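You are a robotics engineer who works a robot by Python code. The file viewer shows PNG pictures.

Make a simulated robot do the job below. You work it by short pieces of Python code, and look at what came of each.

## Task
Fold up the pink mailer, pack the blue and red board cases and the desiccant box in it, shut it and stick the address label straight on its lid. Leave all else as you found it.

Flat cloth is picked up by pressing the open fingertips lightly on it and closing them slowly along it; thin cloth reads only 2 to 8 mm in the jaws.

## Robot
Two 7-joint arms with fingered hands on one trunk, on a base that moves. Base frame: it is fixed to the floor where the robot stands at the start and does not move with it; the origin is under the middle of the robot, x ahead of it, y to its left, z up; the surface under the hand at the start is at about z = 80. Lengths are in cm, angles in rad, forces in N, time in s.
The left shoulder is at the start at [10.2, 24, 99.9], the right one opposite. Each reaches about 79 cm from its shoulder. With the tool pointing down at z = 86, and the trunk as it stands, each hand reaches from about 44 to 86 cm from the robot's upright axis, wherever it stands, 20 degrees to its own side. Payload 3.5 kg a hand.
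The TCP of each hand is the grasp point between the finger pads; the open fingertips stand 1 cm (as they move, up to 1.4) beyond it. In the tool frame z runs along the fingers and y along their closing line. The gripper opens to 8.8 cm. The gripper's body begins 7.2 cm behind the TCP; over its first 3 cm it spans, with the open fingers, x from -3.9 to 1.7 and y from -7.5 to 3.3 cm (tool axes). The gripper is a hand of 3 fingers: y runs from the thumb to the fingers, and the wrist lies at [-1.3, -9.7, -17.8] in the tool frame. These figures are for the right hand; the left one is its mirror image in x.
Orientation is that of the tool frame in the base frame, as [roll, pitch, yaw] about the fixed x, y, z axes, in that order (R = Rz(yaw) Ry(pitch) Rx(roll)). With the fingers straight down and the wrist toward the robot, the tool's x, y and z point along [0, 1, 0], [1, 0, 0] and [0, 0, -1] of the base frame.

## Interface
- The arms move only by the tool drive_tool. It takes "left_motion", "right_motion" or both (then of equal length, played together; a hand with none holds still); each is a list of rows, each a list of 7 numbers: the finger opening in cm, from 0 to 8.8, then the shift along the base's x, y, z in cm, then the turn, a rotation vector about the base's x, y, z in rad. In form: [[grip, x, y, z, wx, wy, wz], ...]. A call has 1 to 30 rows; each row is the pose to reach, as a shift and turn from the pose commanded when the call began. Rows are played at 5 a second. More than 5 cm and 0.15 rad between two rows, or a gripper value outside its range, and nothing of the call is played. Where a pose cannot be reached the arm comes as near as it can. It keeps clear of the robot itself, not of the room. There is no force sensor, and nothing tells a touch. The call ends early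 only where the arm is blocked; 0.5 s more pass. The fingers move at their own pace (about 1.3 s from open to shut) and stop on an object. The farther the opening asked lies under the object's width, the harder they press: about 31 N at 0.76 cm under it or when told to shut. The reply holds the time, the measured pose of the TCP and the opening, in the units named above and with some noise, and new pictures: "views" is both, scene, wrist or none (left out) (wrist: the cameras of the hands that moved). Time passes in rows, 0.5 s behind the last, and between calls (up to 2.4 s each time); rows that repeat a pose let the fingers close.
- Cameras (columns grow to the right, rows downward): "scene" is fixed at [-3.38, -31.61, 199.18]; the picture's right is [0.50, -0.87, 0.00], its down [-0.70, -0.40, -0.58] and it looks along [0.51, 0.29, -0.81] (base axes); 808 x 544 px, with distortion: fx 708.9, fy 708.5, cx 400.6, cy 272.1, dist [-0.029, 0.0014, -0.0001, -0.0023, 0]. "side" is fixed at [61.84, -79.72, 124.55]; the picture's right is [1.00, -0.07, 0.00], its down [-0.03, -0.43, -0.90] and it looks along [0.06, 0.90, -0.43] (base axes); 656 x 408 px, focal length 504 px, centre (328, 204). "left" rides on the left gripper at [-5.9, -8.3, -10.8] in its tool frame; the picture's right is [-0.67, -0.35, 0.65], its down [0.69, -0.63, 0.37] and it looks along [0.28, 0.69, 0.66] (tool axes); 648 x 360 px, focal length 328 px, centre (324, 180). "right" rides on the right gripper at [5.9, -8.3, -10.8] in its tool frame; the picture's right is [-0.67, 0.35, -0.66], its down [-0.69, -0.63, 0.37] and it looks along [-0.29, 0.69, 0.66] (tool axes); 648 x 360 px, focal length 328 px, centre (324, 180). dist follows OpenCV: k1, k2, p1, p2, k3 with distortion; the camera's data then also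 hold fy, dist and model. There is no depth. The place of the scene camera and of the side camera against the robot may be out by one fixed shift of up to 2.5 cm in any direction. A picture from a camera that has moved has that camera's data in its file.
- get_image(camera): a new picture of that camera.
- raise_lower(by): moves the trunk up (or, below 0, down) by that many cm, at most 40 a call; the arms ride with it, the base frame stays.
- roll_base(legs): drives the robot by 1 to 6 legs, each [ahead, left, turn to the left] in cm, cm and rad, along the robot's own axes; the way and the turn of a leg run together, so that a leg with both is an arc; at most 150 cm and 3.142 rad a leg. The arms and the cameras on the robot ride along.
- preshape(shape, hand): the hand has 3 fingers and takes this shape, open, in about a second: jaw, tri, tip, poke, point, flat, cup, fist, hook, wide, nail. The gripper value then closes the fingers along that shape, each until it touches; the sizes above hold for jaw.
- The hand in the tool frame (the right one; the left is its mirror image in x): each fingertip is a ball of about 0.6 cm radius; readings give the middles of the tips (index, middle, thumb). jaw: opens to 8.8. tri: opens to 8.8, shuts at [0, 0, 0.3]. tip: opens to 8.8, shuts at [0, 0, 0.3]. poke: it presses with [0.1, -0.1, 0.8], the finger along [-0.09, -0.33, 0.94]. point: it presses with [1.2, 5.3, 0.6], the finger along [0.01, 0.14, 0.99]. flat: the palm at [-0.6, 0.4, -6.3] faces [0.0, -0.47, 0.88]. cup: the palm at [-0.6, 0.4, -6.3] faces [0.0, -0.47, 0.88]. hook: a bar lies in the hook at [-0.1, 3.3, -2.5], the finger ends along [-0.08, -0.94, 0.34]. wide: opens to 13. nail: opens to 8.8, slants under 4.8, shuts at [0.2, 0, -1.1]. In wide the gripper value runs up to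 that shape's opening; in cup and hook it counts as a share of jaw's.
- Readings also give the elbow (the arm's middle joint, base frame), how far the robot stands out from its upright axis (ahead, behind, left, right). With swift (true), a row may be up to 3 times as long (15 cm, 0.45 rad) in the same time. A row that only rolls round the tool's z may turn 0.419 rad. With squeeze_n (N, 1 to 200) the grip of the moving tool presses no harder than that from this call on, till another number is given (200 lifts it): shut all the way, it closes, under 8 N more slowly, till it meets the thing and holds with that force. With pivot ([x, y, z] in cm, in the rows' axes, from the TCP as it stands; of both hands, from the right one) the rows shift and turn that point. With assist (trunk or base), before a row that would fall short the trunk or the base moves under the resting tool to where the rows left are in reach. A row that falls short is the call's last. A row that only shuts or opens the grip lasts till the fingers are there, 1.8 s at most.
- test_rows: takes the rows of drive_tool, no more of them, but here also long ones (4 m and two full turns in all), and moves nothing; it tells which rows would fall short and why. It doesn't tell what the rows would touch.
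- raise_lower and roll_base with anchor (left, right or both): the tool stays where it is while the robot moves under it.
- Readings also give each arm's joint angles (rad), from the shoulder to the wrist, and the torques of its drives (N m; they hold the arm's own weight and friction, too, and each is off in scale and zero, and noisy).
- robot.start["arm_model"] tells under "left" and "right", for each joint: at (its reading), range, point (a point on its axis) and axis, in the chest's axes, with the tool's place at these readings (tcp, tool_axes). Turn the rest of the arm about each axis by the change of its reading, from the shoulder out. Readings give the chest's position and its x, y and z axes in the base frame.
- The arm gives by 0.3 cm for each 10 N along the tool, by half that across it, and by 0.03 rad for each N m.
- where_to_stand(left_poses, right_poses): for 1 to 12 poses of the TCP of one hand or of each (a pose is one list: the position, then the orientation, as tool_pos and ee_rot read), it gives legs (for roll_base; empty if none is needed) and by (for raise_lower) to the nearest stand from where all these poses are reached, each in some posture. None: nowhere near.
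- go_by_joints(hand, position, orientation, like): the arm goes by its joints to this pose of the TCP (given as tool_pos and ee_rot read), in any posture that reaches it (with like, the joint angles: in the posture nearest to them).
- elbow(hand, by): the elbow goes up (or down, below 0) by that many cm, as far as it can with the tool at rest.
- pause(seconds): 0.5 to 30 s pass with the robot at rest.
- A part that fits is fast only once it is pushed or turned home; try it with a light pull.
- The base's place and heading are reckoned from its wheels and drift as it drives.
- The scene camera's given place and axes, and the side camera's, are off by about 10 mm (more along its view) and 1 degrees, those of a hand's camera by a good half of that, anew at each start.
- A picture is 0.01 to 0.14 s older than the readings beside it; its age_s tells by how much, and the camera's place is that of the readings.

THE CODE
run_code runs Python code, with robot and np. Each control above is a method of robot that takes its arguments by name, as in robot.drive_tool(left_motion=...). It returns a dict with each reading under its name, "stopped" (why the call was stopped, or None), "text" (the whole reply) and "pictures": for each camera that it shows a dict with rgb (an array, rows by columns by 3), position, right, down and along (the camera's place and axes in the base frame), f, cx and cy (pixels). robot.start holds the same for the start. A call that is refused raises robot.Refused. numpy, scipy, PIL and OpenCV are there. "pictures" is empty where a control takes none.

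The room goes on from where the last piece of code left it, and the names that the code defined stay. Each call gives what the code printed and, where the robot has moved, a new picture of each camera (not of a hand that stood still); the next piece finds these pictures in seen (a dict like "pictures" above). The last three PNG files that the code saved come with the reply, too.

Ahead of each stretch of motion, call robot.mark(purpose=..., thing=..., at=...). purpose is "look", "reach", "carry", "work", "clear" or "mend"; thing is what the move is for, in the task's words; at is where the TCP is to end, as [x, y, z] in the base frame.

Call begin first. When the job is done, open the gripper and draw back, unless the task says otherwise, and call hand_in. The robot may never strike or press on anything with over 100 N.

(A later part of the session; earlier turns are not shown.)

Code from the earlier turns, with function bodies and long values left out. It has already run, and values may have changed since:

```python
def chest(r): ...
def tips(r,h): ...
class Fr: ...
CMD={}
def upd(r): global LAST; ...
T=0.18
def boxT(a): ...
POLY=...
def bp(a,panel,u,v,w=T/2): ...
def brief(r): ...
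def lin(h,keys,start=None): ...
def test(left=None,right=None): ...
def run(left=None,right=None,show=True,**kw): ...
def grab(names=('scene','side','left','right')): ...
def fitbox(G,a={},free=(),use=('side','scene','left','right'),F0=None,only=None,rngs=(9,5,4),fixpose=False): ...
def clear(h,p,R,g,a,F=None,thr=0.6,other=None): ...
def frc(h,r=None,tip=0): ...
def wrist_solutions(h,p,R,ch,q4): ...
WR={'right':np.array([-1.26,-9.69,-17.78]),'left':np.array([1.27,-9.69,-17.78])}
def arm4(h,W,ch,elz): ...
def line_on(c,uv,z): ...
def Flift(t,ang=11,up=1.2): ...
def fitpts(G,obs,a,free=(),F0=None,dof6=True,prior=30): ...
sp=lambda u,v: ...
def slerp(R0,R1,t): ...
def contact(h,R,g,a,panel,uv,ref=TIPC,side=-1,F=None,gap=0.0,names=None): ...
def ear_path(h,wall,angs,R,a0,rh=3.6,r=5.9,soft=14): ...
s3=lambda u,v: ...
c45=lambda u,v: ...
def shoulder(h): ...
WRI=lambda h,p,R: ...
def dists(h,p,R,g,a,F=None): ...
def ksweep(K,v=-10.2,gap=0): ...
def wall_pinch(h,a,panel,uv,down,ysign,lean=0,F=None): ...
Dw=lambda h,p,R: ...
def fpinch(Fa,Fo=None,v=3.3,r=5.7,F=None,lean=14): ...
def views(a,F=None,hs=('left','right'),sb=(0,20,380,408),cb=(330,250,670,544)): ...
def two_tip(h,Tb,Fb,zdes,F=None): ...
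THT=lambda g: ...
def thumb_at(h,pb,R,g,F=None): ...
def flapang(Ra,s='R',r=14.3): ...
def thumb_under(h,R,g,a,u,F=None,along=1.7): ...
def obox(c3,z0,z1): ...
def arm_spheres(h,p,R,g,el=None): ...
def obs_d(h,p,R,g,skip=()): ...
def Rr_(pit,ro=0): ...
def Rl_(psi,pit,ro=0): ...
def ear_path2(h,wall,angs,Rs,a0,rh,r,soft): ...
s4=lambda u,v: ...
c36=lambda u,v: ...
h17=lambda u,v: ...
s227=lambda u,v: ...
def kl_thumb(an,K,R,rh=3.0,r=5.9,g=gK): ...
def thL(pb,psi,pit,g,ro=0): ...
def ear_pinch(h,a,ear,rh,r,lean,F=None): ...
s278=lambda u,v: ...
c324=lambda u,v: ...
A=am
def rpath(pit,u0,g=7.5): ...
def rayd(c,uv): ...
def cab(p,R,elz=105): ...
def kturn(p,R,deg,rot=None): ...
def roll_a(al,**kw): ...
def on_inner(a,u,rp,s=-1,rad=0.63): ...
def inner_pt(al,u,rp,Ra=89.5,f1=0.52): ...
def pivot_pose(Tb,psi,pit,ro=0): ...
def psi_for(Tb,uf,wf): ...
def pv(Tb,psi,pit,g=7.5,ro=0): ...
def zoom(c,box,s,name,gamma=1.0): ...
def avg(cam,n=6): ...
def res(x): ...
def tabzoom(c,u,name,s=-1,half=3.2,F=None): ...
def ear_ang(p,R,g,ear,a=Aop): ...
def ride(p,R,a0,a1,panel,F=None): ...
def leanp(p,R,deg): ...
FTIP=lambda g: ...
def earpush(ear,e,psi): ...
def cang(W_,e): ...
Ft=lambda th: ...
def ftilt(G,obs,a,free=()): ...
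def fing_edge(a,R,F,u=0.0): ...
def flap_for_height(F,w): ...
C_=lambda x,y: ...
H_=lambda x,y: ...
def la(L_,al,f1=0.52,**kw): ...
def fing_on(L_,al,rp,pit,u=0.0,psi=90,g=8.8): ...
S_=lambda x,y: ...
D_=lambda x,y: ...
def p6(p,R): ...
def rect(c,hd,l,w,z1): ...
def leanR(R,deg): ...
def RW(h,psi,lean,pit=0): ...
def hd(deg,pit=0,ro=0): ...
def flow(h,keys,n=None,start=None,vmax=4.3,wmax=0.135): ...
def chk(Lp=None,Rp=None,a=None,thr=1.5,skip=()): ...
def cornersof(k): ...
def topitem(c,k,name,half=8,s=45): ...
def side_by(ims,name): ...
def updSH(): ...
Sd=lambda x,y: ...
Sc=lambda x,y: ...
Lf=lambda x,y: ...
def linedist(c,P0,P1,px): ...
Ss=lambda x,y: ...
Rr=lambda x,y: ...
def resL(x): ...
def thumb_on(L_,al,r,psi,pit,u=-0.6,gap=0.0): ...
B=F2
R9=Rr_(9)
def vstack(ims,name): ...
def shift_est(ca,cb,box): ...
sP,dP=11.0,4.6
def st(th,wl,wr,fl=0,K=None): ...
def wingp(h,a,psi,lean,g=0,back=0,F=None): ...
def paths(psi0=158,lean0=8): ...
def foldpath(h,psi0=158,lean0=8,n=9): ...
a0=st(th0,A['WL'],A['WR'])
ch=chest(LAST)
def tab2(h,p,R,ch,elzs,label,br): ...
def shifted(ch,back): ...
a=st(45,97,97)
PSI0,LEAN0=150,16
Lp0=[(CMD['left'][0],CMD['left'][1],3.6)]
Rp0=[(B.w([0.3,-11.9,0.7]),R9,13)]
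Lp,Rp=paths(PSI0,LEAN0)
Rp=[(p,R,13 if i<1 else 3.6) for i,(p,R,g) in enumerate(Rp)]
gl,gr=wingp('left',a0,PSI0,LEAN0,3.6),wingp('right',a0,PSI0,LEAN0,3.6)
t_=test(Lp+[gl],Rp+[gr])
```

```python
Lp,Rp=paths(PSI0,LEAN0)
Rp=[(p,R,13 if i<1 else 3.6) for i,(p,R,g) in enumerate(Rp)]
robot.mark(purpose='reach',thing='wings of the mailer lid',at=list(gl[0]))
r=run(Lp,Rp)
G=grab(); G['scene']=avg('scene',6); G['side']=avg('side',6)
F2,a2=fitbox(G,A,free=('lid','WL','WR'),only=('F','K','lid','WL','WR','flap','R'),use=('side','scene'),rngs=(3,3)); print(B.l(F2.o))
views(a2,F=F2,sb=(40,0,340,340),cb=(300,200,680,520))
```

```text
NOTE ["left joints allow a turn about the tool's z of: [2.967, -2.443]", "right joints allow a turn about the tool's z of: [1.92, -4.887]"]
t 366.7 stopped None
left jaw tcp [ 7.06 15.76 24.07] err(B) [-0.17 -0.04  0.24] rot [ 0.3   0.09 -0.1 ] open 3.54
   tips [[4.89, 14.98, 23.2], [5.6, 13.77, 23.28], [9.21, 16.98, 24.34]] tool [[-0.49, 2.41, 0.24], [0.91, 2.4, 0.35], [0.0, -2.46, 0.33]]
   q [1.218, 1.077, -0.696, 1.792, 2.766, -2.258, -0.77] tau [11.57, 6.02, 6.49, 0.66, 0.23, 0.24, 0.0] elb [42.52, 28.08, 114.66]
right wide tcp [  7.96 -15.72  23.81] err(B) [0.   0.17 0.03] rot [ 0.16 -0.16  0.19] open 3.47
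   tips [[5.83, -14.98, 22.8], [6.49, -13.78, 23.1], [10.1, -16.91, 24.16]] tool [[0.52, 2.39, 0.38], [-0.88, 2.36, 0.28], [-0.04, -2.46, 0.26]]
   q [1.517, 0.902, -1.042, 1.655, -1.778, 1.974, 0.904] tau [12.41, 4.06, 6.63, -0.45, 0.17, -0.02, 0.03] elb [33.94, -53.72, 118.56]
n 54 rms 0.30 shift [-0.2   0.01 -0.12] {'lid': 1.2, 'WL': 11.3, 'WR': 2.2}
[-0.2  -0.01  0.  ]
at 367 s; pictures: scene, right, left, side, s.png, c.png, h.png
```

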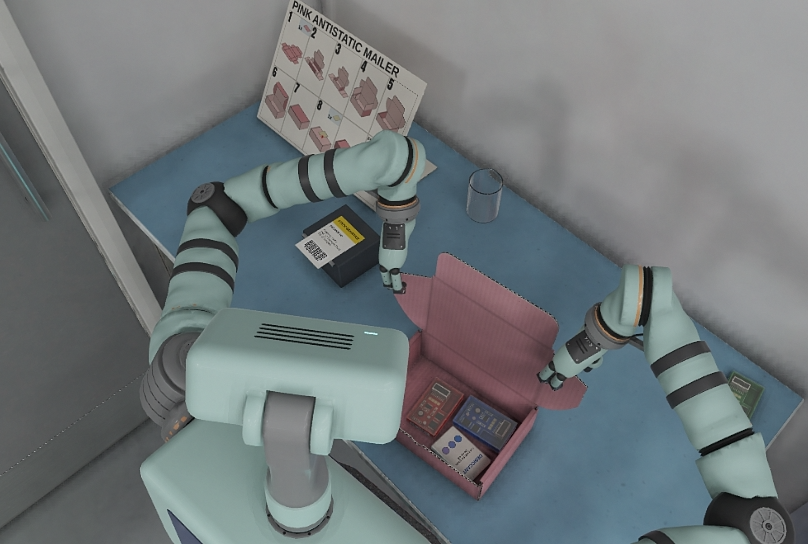

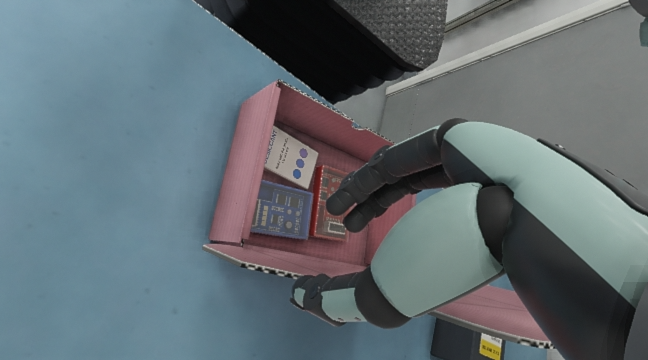

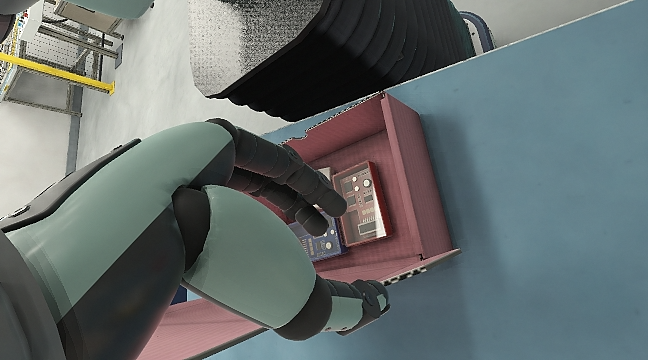

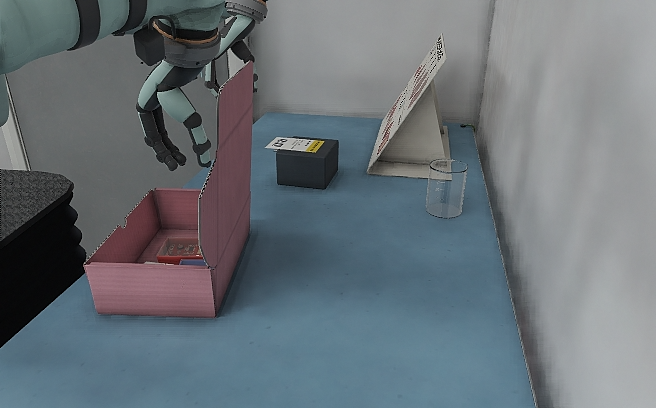

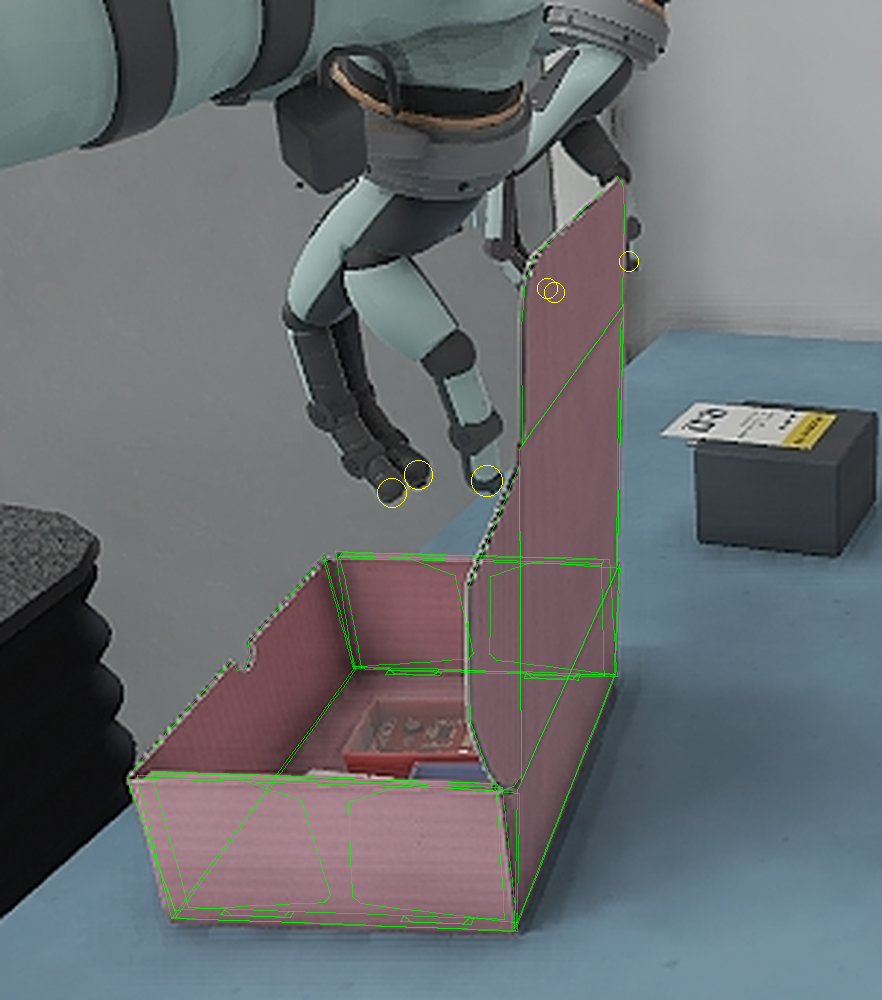

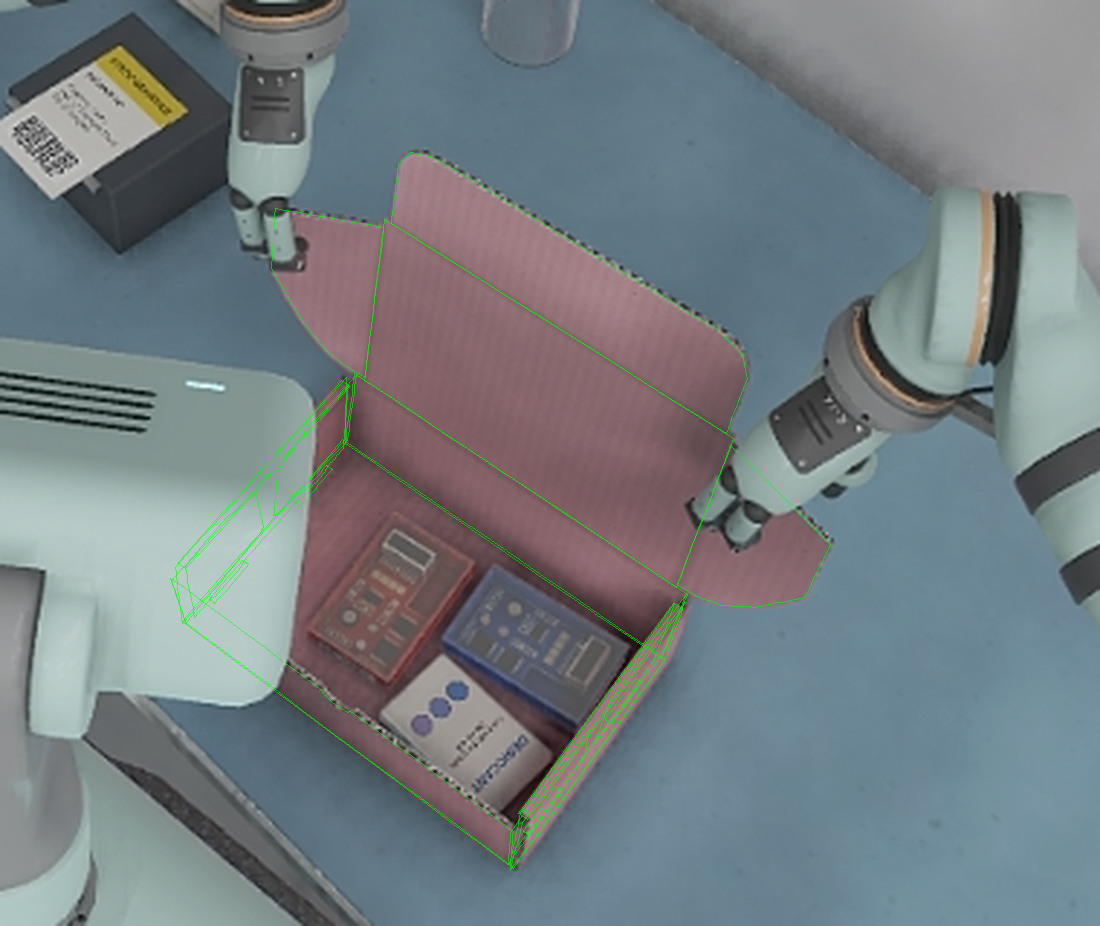

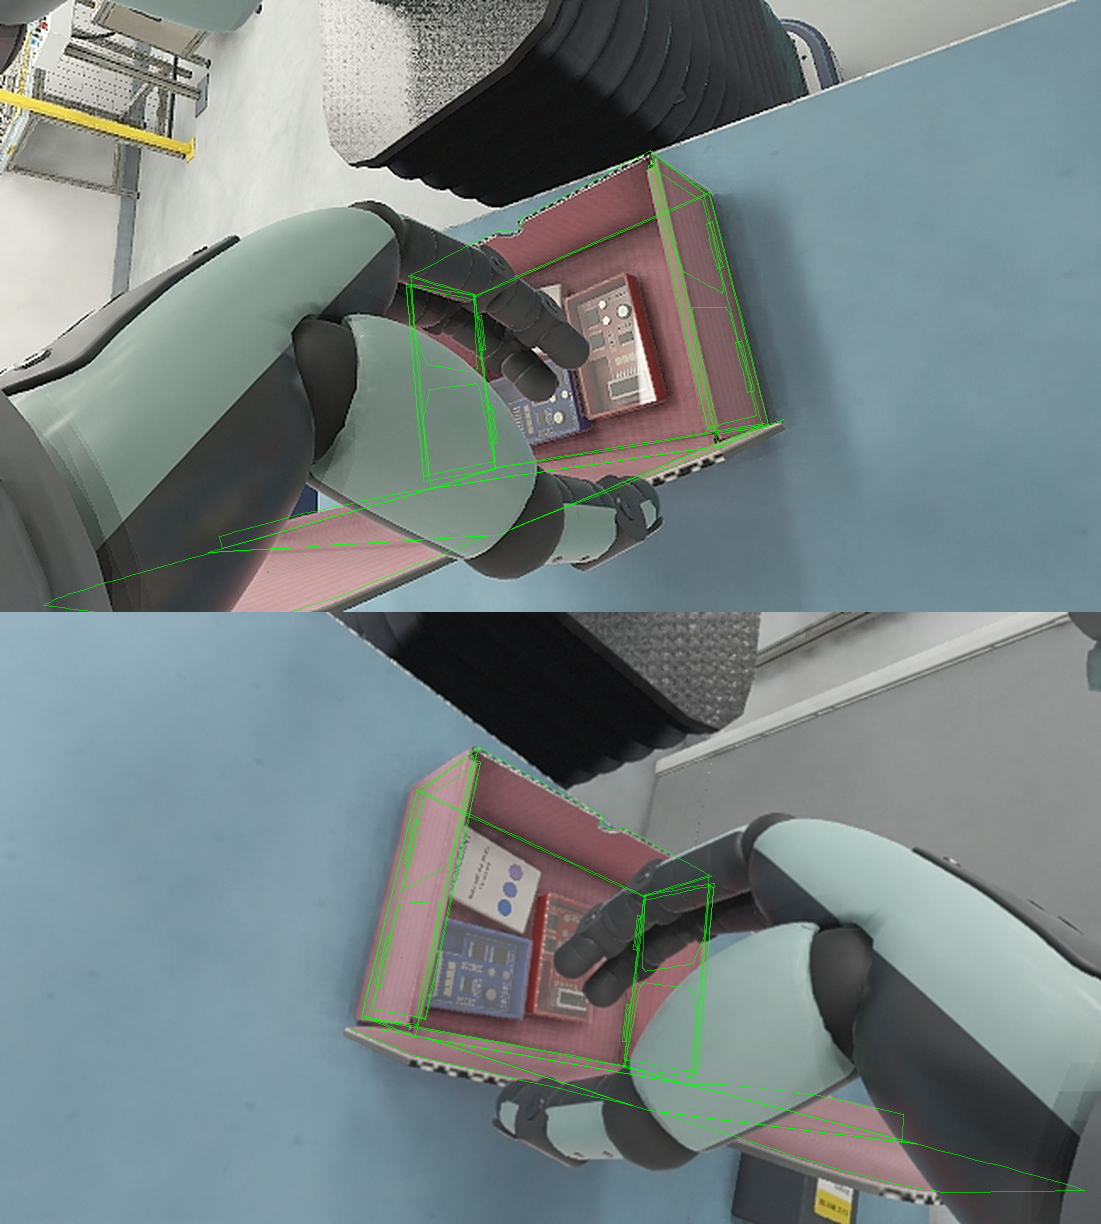

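```python
import inspect
print(POLY['WL'],POLY['flap'],POLY['lid'],POLY['F'],T,sP,dP,FTIP,THT)
B=F2; A.update({k:float(a2[k]) for k in('lid','WL','WR')})
th0=A['K']+A['lid']-90; a0=st(th0,A['WL'],A['WR']); print(th0,a0,B.o,B.yaw)
G=grab() or G
views(a0)
```

```text
[(16, 11.3), (16.2, 12.5), (17, 14.1), (19, 15.9), (22.7, 18.05), (28.35, 18.05), (30.7, 11.3)] [(31.4, -10.85), (31.4, 10.85), (36.4, 10.85), (37.9, 10.2), (38.55, 8.7), (38.55, -8.7), (37.9, -10.2), (36.4, -10.85)] [(15.7, -11.3), (15.7, 11.3), (31.4, 11.3), (31.4, -11.3)] [(-8.05, -12.05), (-8.05, 12.05), (-15.7, 12.05), (-15.7, 1.05), (-15, 0.8), (-14.65, 0), (-15, -0.8), (-15.7, -1.05), (-15.7, -12.05)] 0.18 11.0 4.6 <function <lambda> at 0x7fbcf942ab60> <function <lambda> at 0x7fbcf93c3920>
-4.758876694870111 {'F': 84, 'K': 84, 'lid': 1.2411233051298893, 'KR': 90, 'FR': 90, 'WR': 2.222178392635537, 'WL': 11.337125297066626, 'KL': 90, 'R': 90, 'R1': 97, 'R2': 83, 'FL': 90, 'L': 90, 'L1': 97, 'L2': 83, 'flap': 0} [ 44.57 -12.42  80.11] -0.13108750756936086
at 367 s; pictures: s.png, c.png, h.png
```

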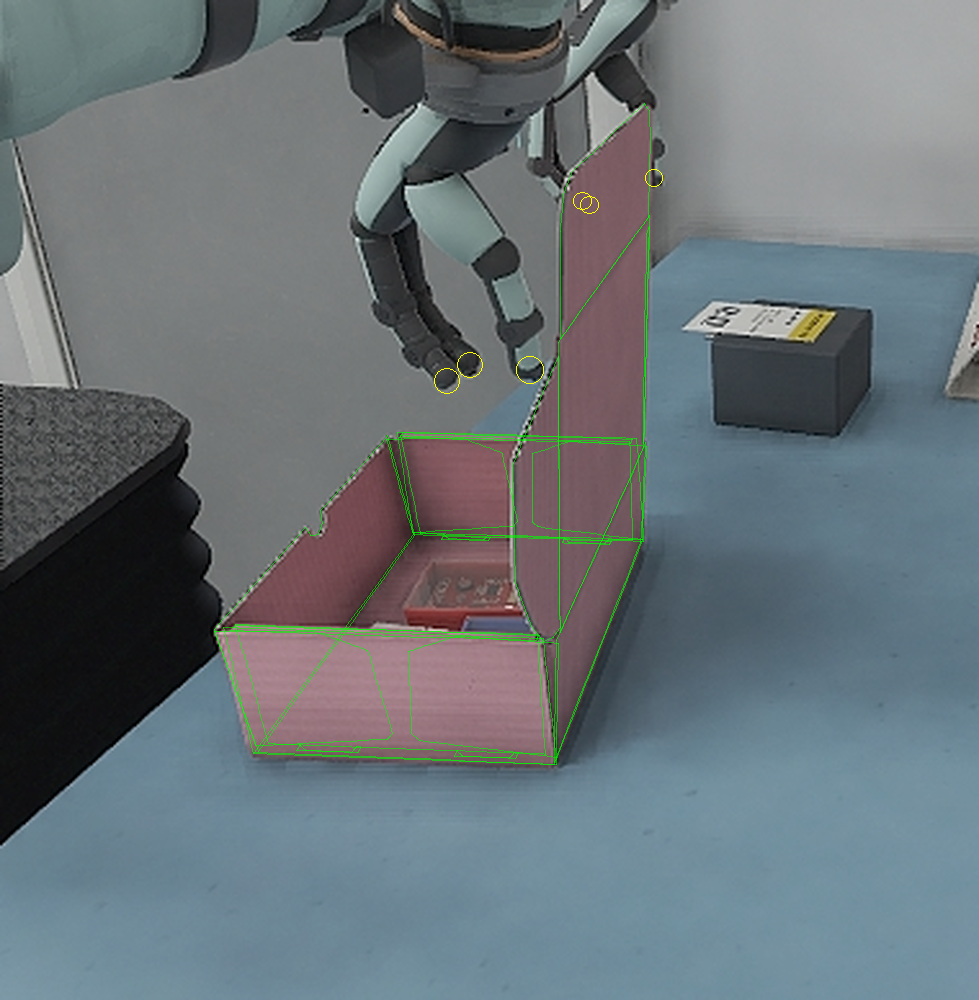

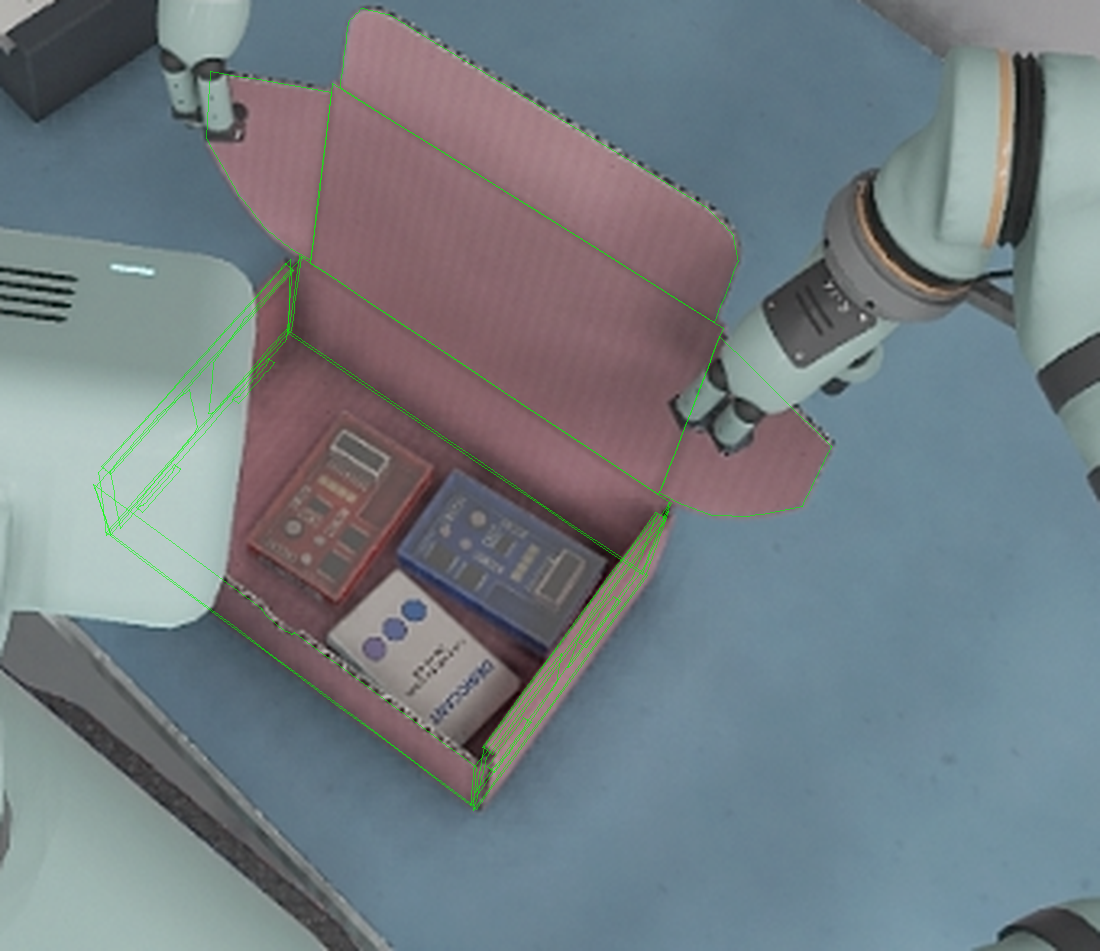

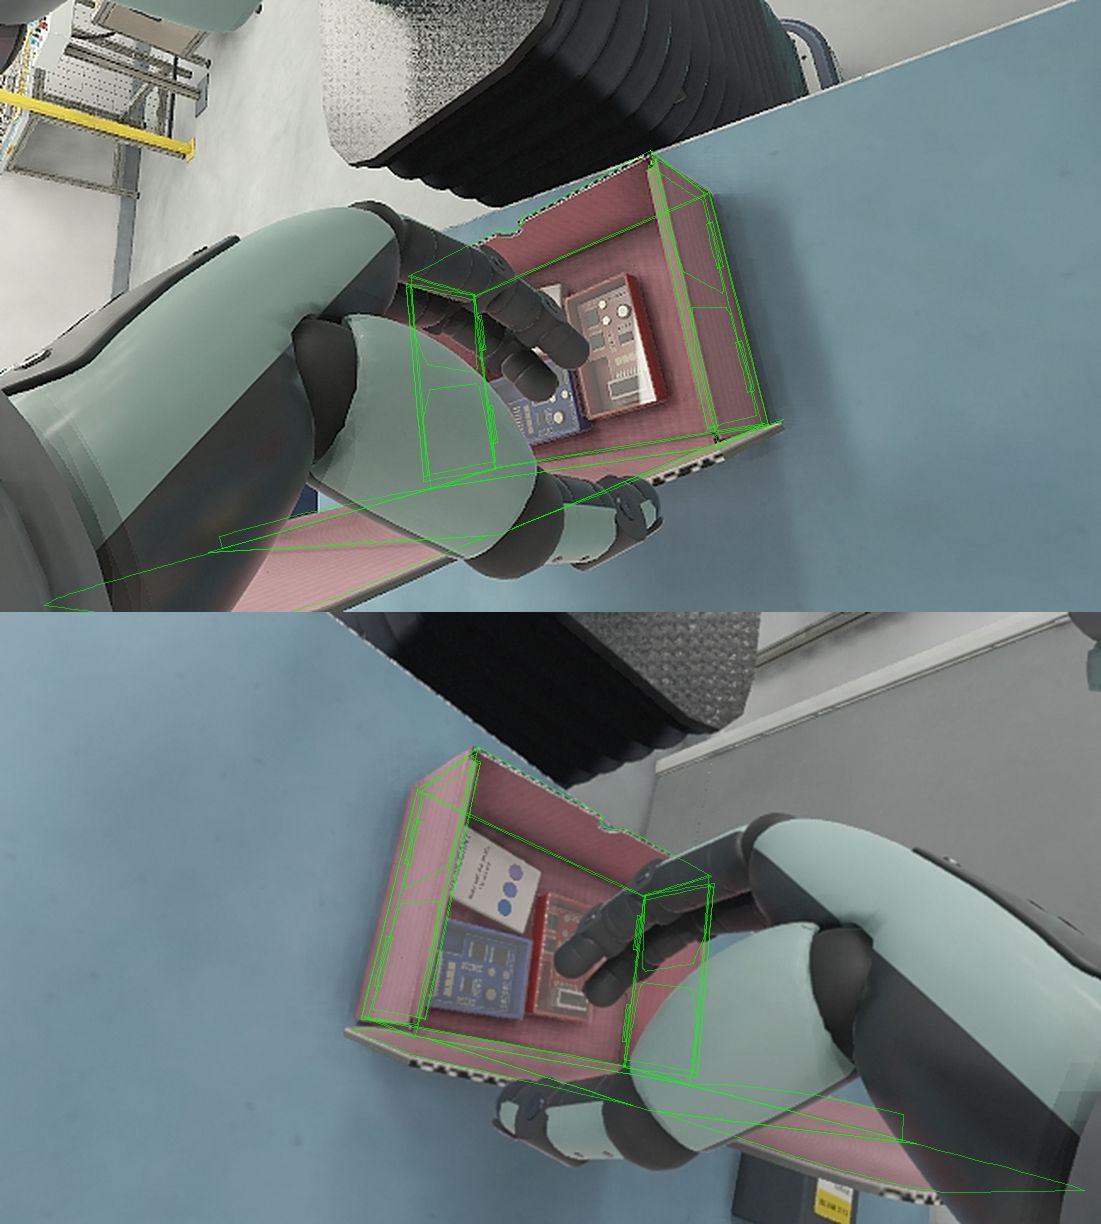

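```python
print(PSI0,LEAN0)
Lp=lin('left',[(3,*wingp('left',a0,PSI0,LEAN0,3.6))]); Rp=lin('right',[(3,*wingp('right',a0,PSI0,LEAN0,3.6))])
chk(Lp,Rp,a0,thr=1.6)
Lf,As=foldpath('left',PSI0,LEAN0); Rf,_=foldpath('right',PSI0,LEAN0)
chk(Lf,Rf,As,thr=1.2)
test(Lp+Lf,Rp+Rf)
brief(LAST)
```

```text
150 16
0 L [ 7.9 15.8 22.2] Dw42 ['WL:thtip 1.31']  R [  8.6 -15.9  22.2] Dw45 ['WR:thtip 1.28']
1 L [ 8.3 15.8 20.6] Dw42 ['WL:th0 0.84']  R [  9.1 -15.9  20.6] Dw45 ['WR:thtip 0.72']
2 L [ 8.8 15.8 19. ] Dw43 ['WL:th1 0.84']  R [  9.5 -15.9  19. ] Dw46 ['WR:th1 0.69']
0 L [ 8.2 15.6 19.1] Dw42 ['WL:mitip -0.30']  R [  8.8 -15.8  19. ] Dw44 ['WR:mitip -0.45']
1 L [ 7.6 15.3 19.2] Dw41 ['WL:mitip -0.24']  R [  8.1 -15.5  19.1] Dw43 ['WR:mitip -0.36']
2 L [ 7.2 14.8 19.3] Dw40 ['WL:mitip -0.17']  R [  7.5 -15.1  19.2] Dw42 ['WR:mitip -0.28']
3 L [ 6.8 14.3 19.4] Dw39 ['WL:mitip -0.12']  R [  7.  -14.6  19.3] Dw41 ['WR:mitip -0.20']
4 L [ 6.4 13.6 19.4] Dw38 ['WL:mitip -0.07']  R [  6.6 -13.9  19.4] Dw40 ['WR:mitip -0.13']
5 L [ 6.1 12.9 19.5] Dw37 ['WL:ixtip -0.06']  R [  6.2 -13.2  19.5] Dw39 ['WR:mitip -0.07']
6 L [ 5.9 12.2 19.5] Dw36 ['WL:ixtip -0.08']  R [  5.9 -12.4  19.5] Dw38 ['WR:ixtip -0.06']
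7 L [ 5.8 11.4 19.5] Dw35 ['WL:ixtip -0.10']  R [  5.8 -11.5  19.5] Dw37 ['WR:ixtip -0.10']
8 L [ 5.8 10.7 19.5] Dw34 ['WL:ixtip -0.13']  R [  5.8 -10.7  19.5] Dw36 ['WR:ixtip -0.13']
every row is in reach
left fingertips at the last pose, as now bent (base frame): [[50.7, -4.9, 99.3], [52.0, -5.1, 99.6], [52.0, -0.3, 99.5]]
right fingertips at the last pose, as now bent (base frame): [[48.7, -21.2, 99.2], [50.0, -21.3, 99.6], [48.7, -26.1, 99.5]]
t 366.7 stopped None
left jaw tcp [ 7.23 15.78 24.07] err(B) [-0.17 -0.04  0.24] rot [ 0.3   0.09 -0.1 ] open 3.54
   tips [[5.05, 15.01, 23.2], [5.77, 13.8, 23.28], [9.37, 17.01, 24.34]] tool [[-0.49, 2.41, 0.24], [0.91, 2.4, 0.35], [0.0, -2.46, 0.33]]
   q [1.218, 1.077, -0.696, 1.792, 2.766, -2.258, -0.77] tau [11.57, 6.02, 6.49, 0.66, 0.23, 0.24, 0.0] elb [42.52, 28.08, 114.66]
right wide tcp [  8.19 -15.69  23.81] err(B) [-0.    0.17  0.03] rot [ 0.16 -0.16  0.19] open 3.47
   tips [[6.06, -14.95, 22.8], [6.72, -13.75, 23.1], [10.34, -16.88, 24.16]] tool [[0.52, 2.39, 0.38], [-0.88, 2.36, 0.28], [-0.04, -2.46, 0.26]]
   q [1.517, 0.902, -1.042, 1.655, -1.778, 1.974, 0.904] tau [12.41, 4.06, 6.63, -0.45, 0.17, -0.02, 0.03] elb [33.94, -53.72, 118.56]
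at 367 s; pictures: scene, side
```

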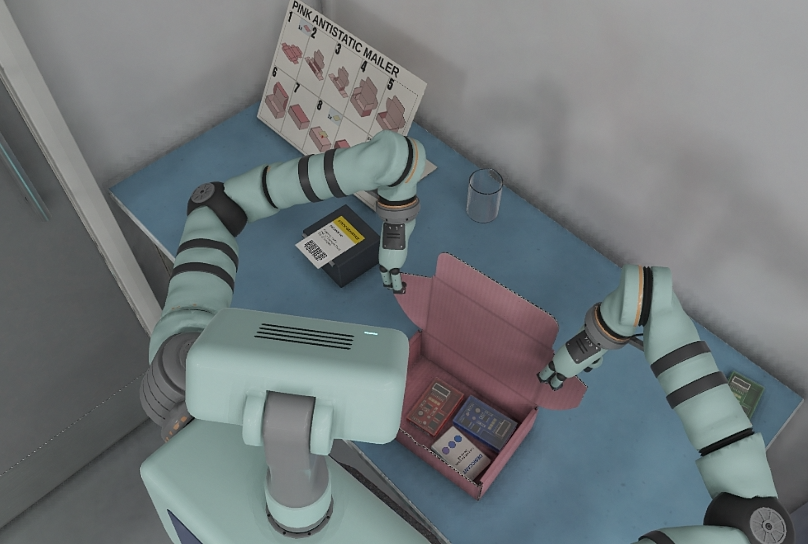

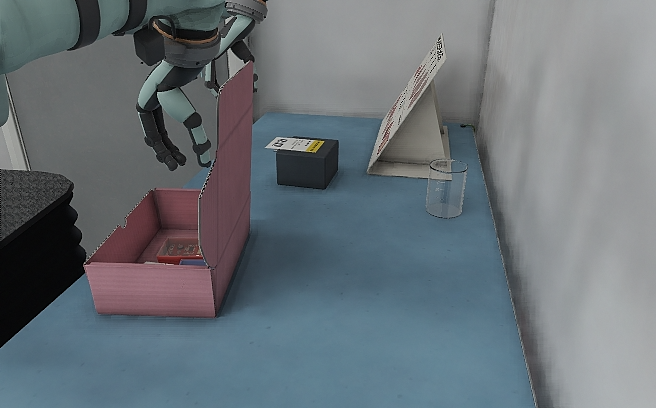

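```python
robot.mark(purpose='reach',thing='side wings of the mailer lid',at=[float(x) for x in Lp[-1][0]])
r=run(Lp+[(*Lp[-1][:2],0)],Rp+[(*Rp[-1][:2],0)],squeeze_n=10)
G=grab() or G
views(a0)
print(frc('left'),frc('right'))
```

```text
NOTE ["left joints allow a turn about the tool's z of: [2.967, -2.967]", "right joints allow a turn about the tool's z of: [1.745, -3.491]"]
t 369.9 stopped None
left jaw tcp [ 8.55 15.65 19.19] err(B) [-0.23 -0.16  0.17] rot [0.09 0.23 0.05] open 0.26
   tips [[8.04, 15.93, 18.81], [8.33, 14.48, 19.0], [9.11, 15.88, 19.18]] tool [[-0.54, 0.37, 0.23], [0.88, 0.81, 0.12], [0.07, -0.58, 0.16]]
   q [1.098, 0.988, -0.654, 1.745, 2.63, -2.267, -0.826] tau [12.28, 6.22, 6.75, 1.21, 0.25, 0.17, 0.03] elb [42.28, 27.24, 110.68]
right wide tcp [  9.34 -15.85  19.21] err(B) [-0.16  0.05  0.25] rot [ 0.21 -0.06  0.32] open 0.33
   tips [[8.95, -16.28, 18.85], [9.1, -14.67, 18.86], [10.13, -16.38, 19.25]] tool [[0.61, 0.2, 0.24], [-0.86, 0.87, 0.28], [0.08, -0.93, 0.18]]
   q [1.443, 0.866, -1.084, 1.609, -1.813, 1.899, 0.874] tau [13.0, 4.87, 6.51, -0.26, 0.11, -0.01, 0.0] elb [34.02, -53.42, 116.32]
[-2.67 -0.11 -1.06] [-0.19  0.8   0.53]
at 370 s; pictures: scene, right, left, side, s.png, c.png, h.png
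```

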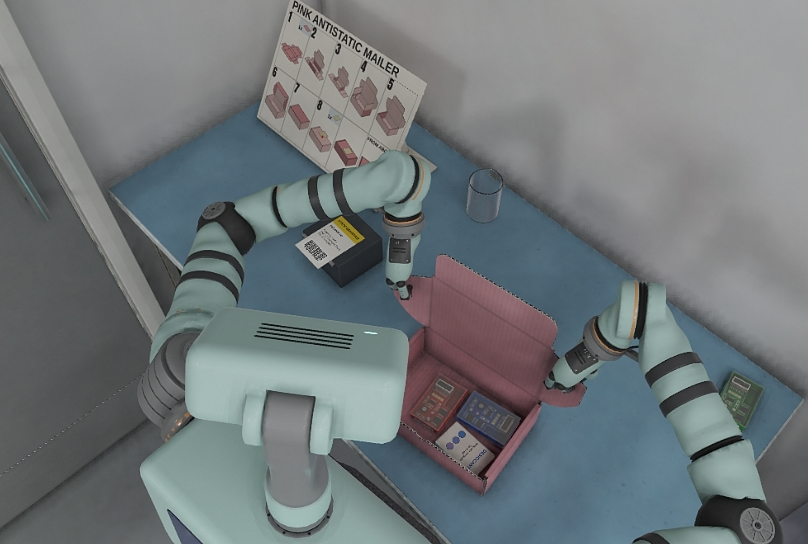

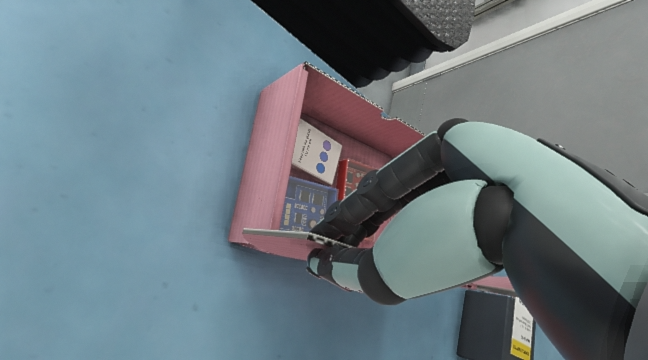

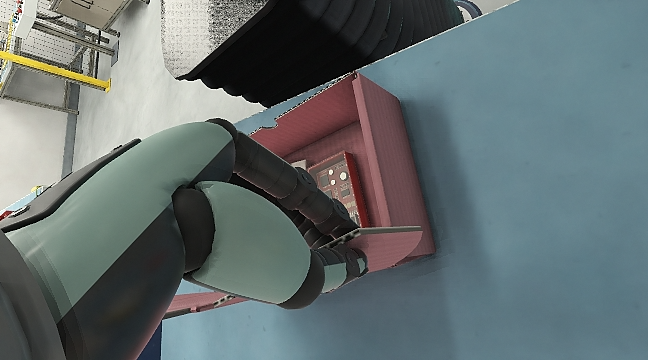

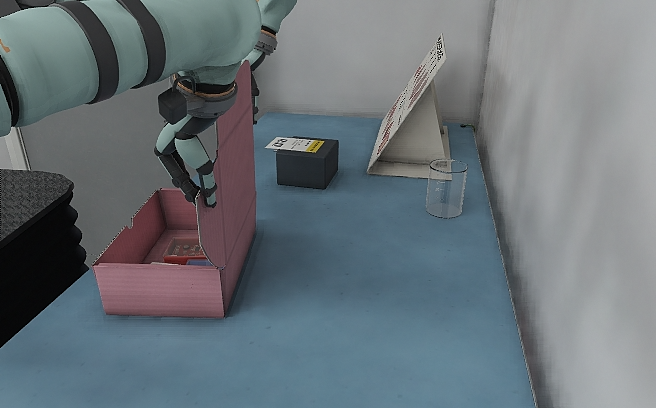

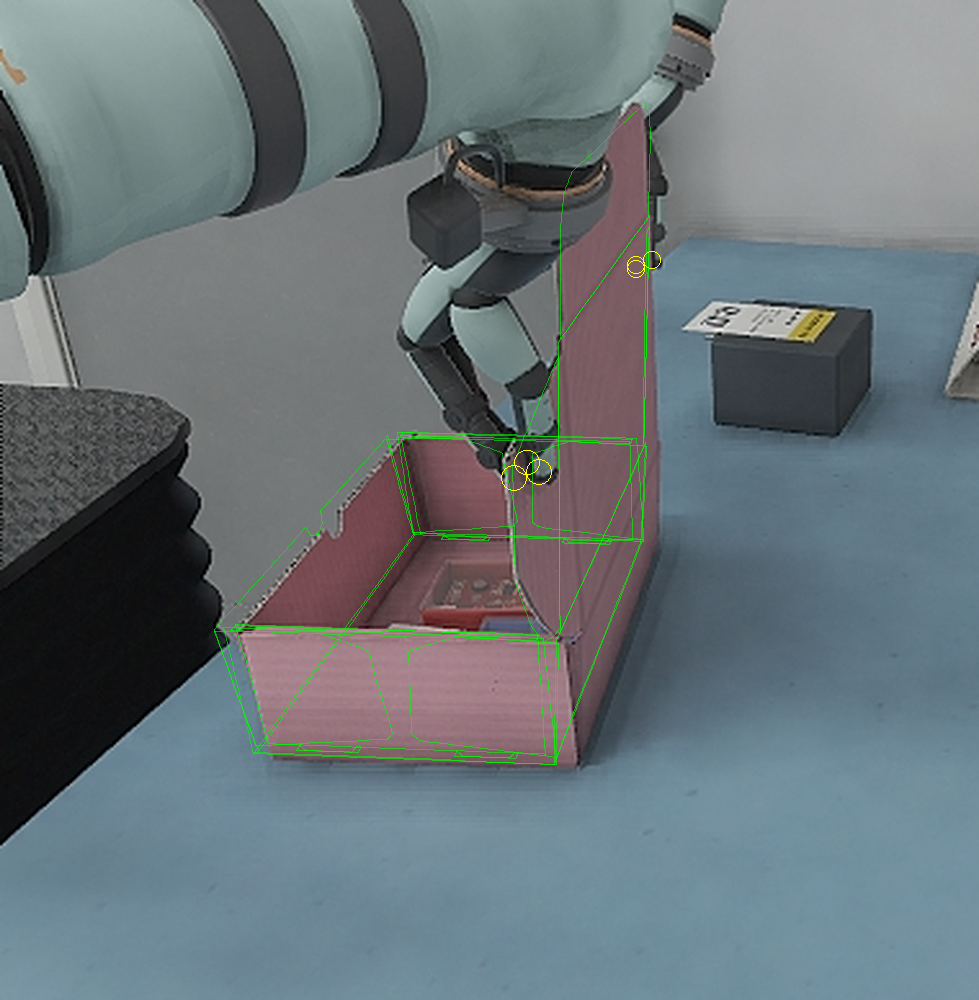

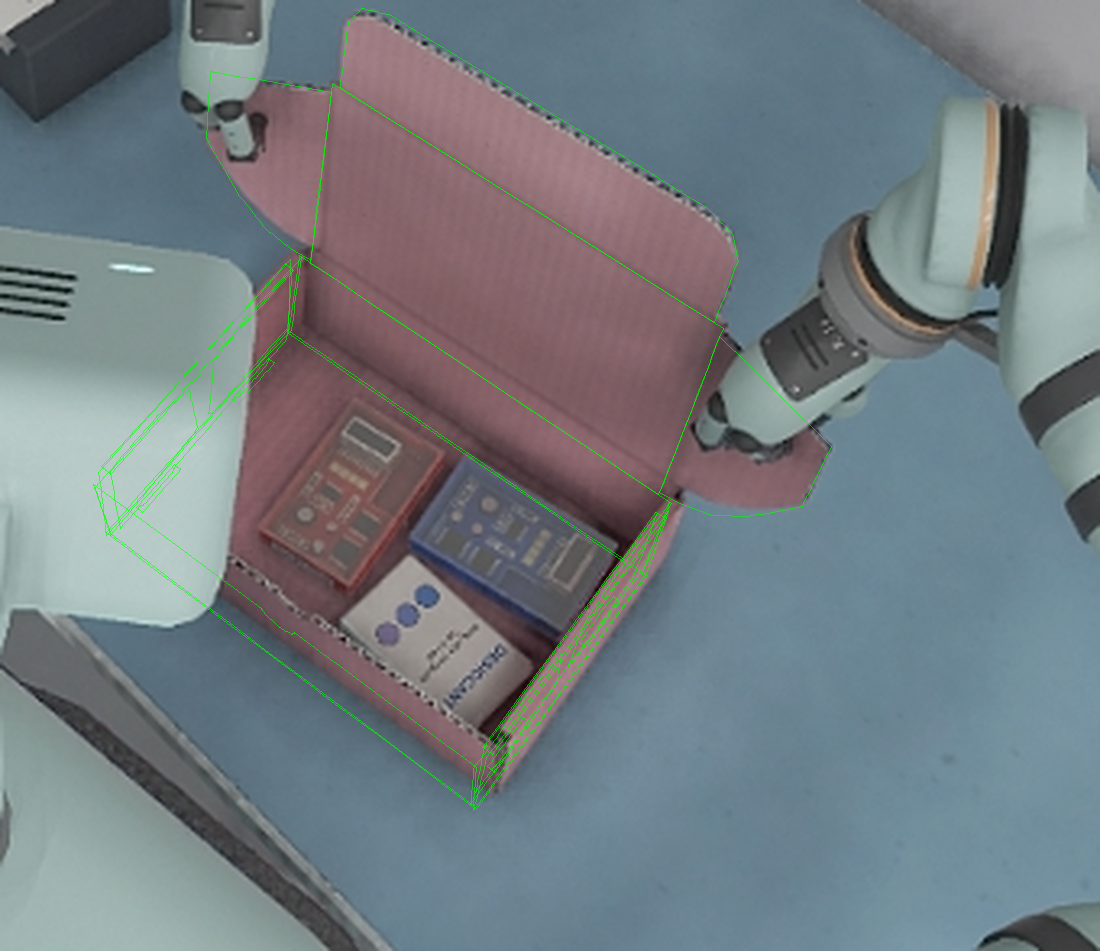

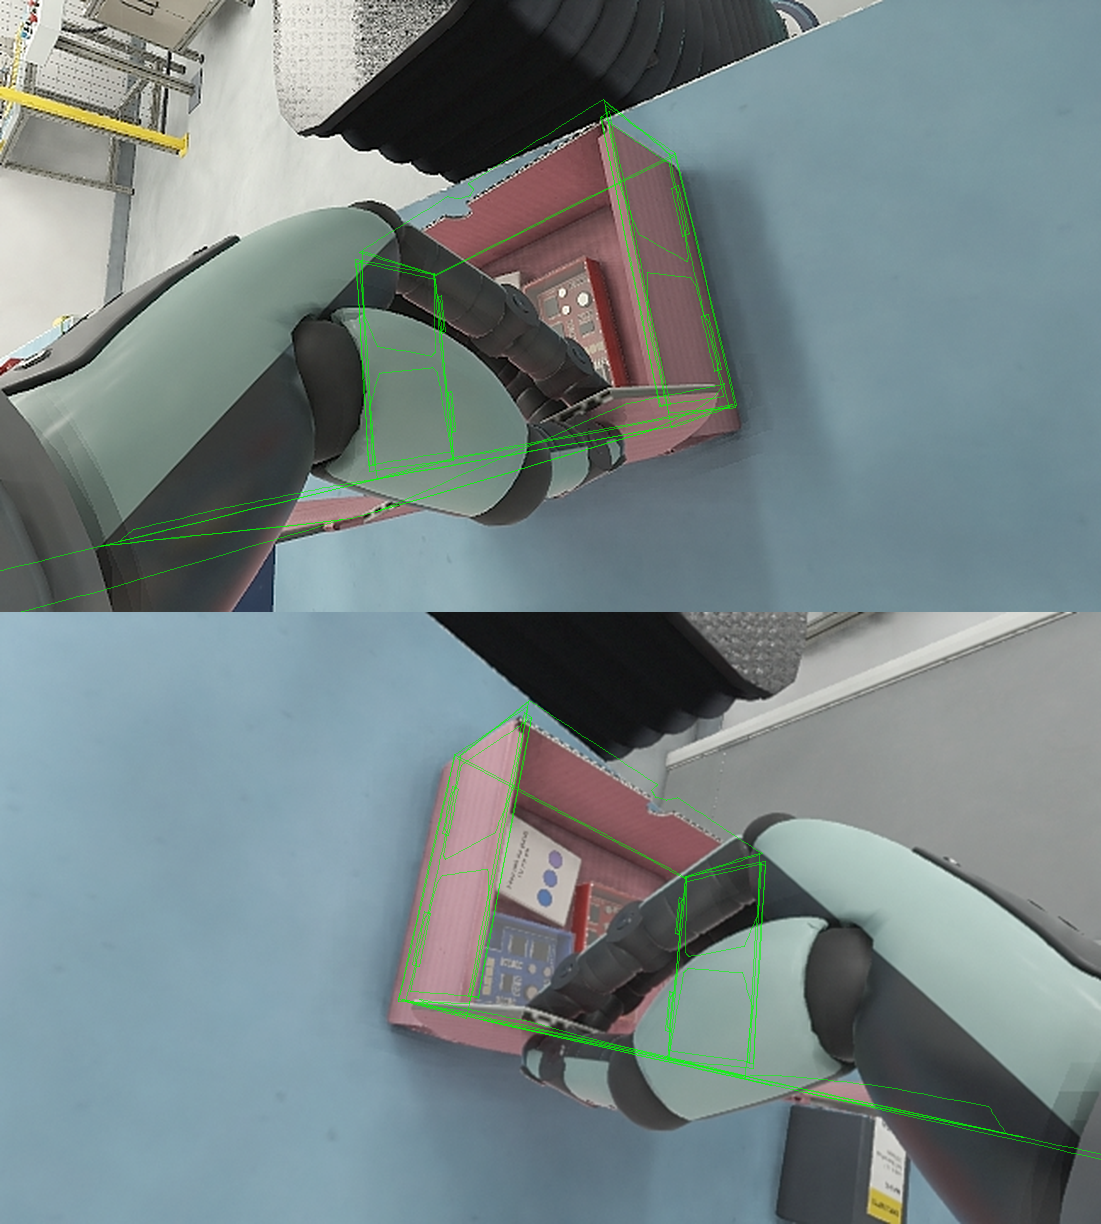

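```python
F1=Fr(B.w([1.2,0,0]),B.yaw); a1=st(1.5,25,20)
F2,a2=fitbox(G,a1,free=('lid','WL','WR','K'),use=('side','scene'),F0=F1,only=('F','K','lid','WL','WR','flap','R'),rngs=(5,3,3))
print(B.l(F2.o),(F2.yaw-B.yaw)*57.3)
views(a2,F2)
for h in('left','right'):
    M=boxT(a2)['WL' if h=='left' else 'WR']; X=F2.l(tips(LAST,h)); print(h,(np.c_[X,np.ones(3)]@np.linalg.inv(M).T)[:,:3]-[15.7,(11.3 if h=='left' else -11.3),0])
```

```text
n 56 rms 0.65 shift [-0.84  0.04  0.45] {'lid': 9.5, 'WL': 14.3, 'WR': 7.2, 'K': 79.2}
[ 0.36 -0.07  0.  ] 0.4485596826267122
left [[11.17  4.97  0.79]
 [11.36  3.49  0.89]
 [11.56  4.65 -0.22]]
right [[11.22 -5.09  0.71]
 [11.23 -3.48  0.75]
 [11.64 -5.05 -0.46]]
at 370 s; pictures: s.png, c.png, h.png
```

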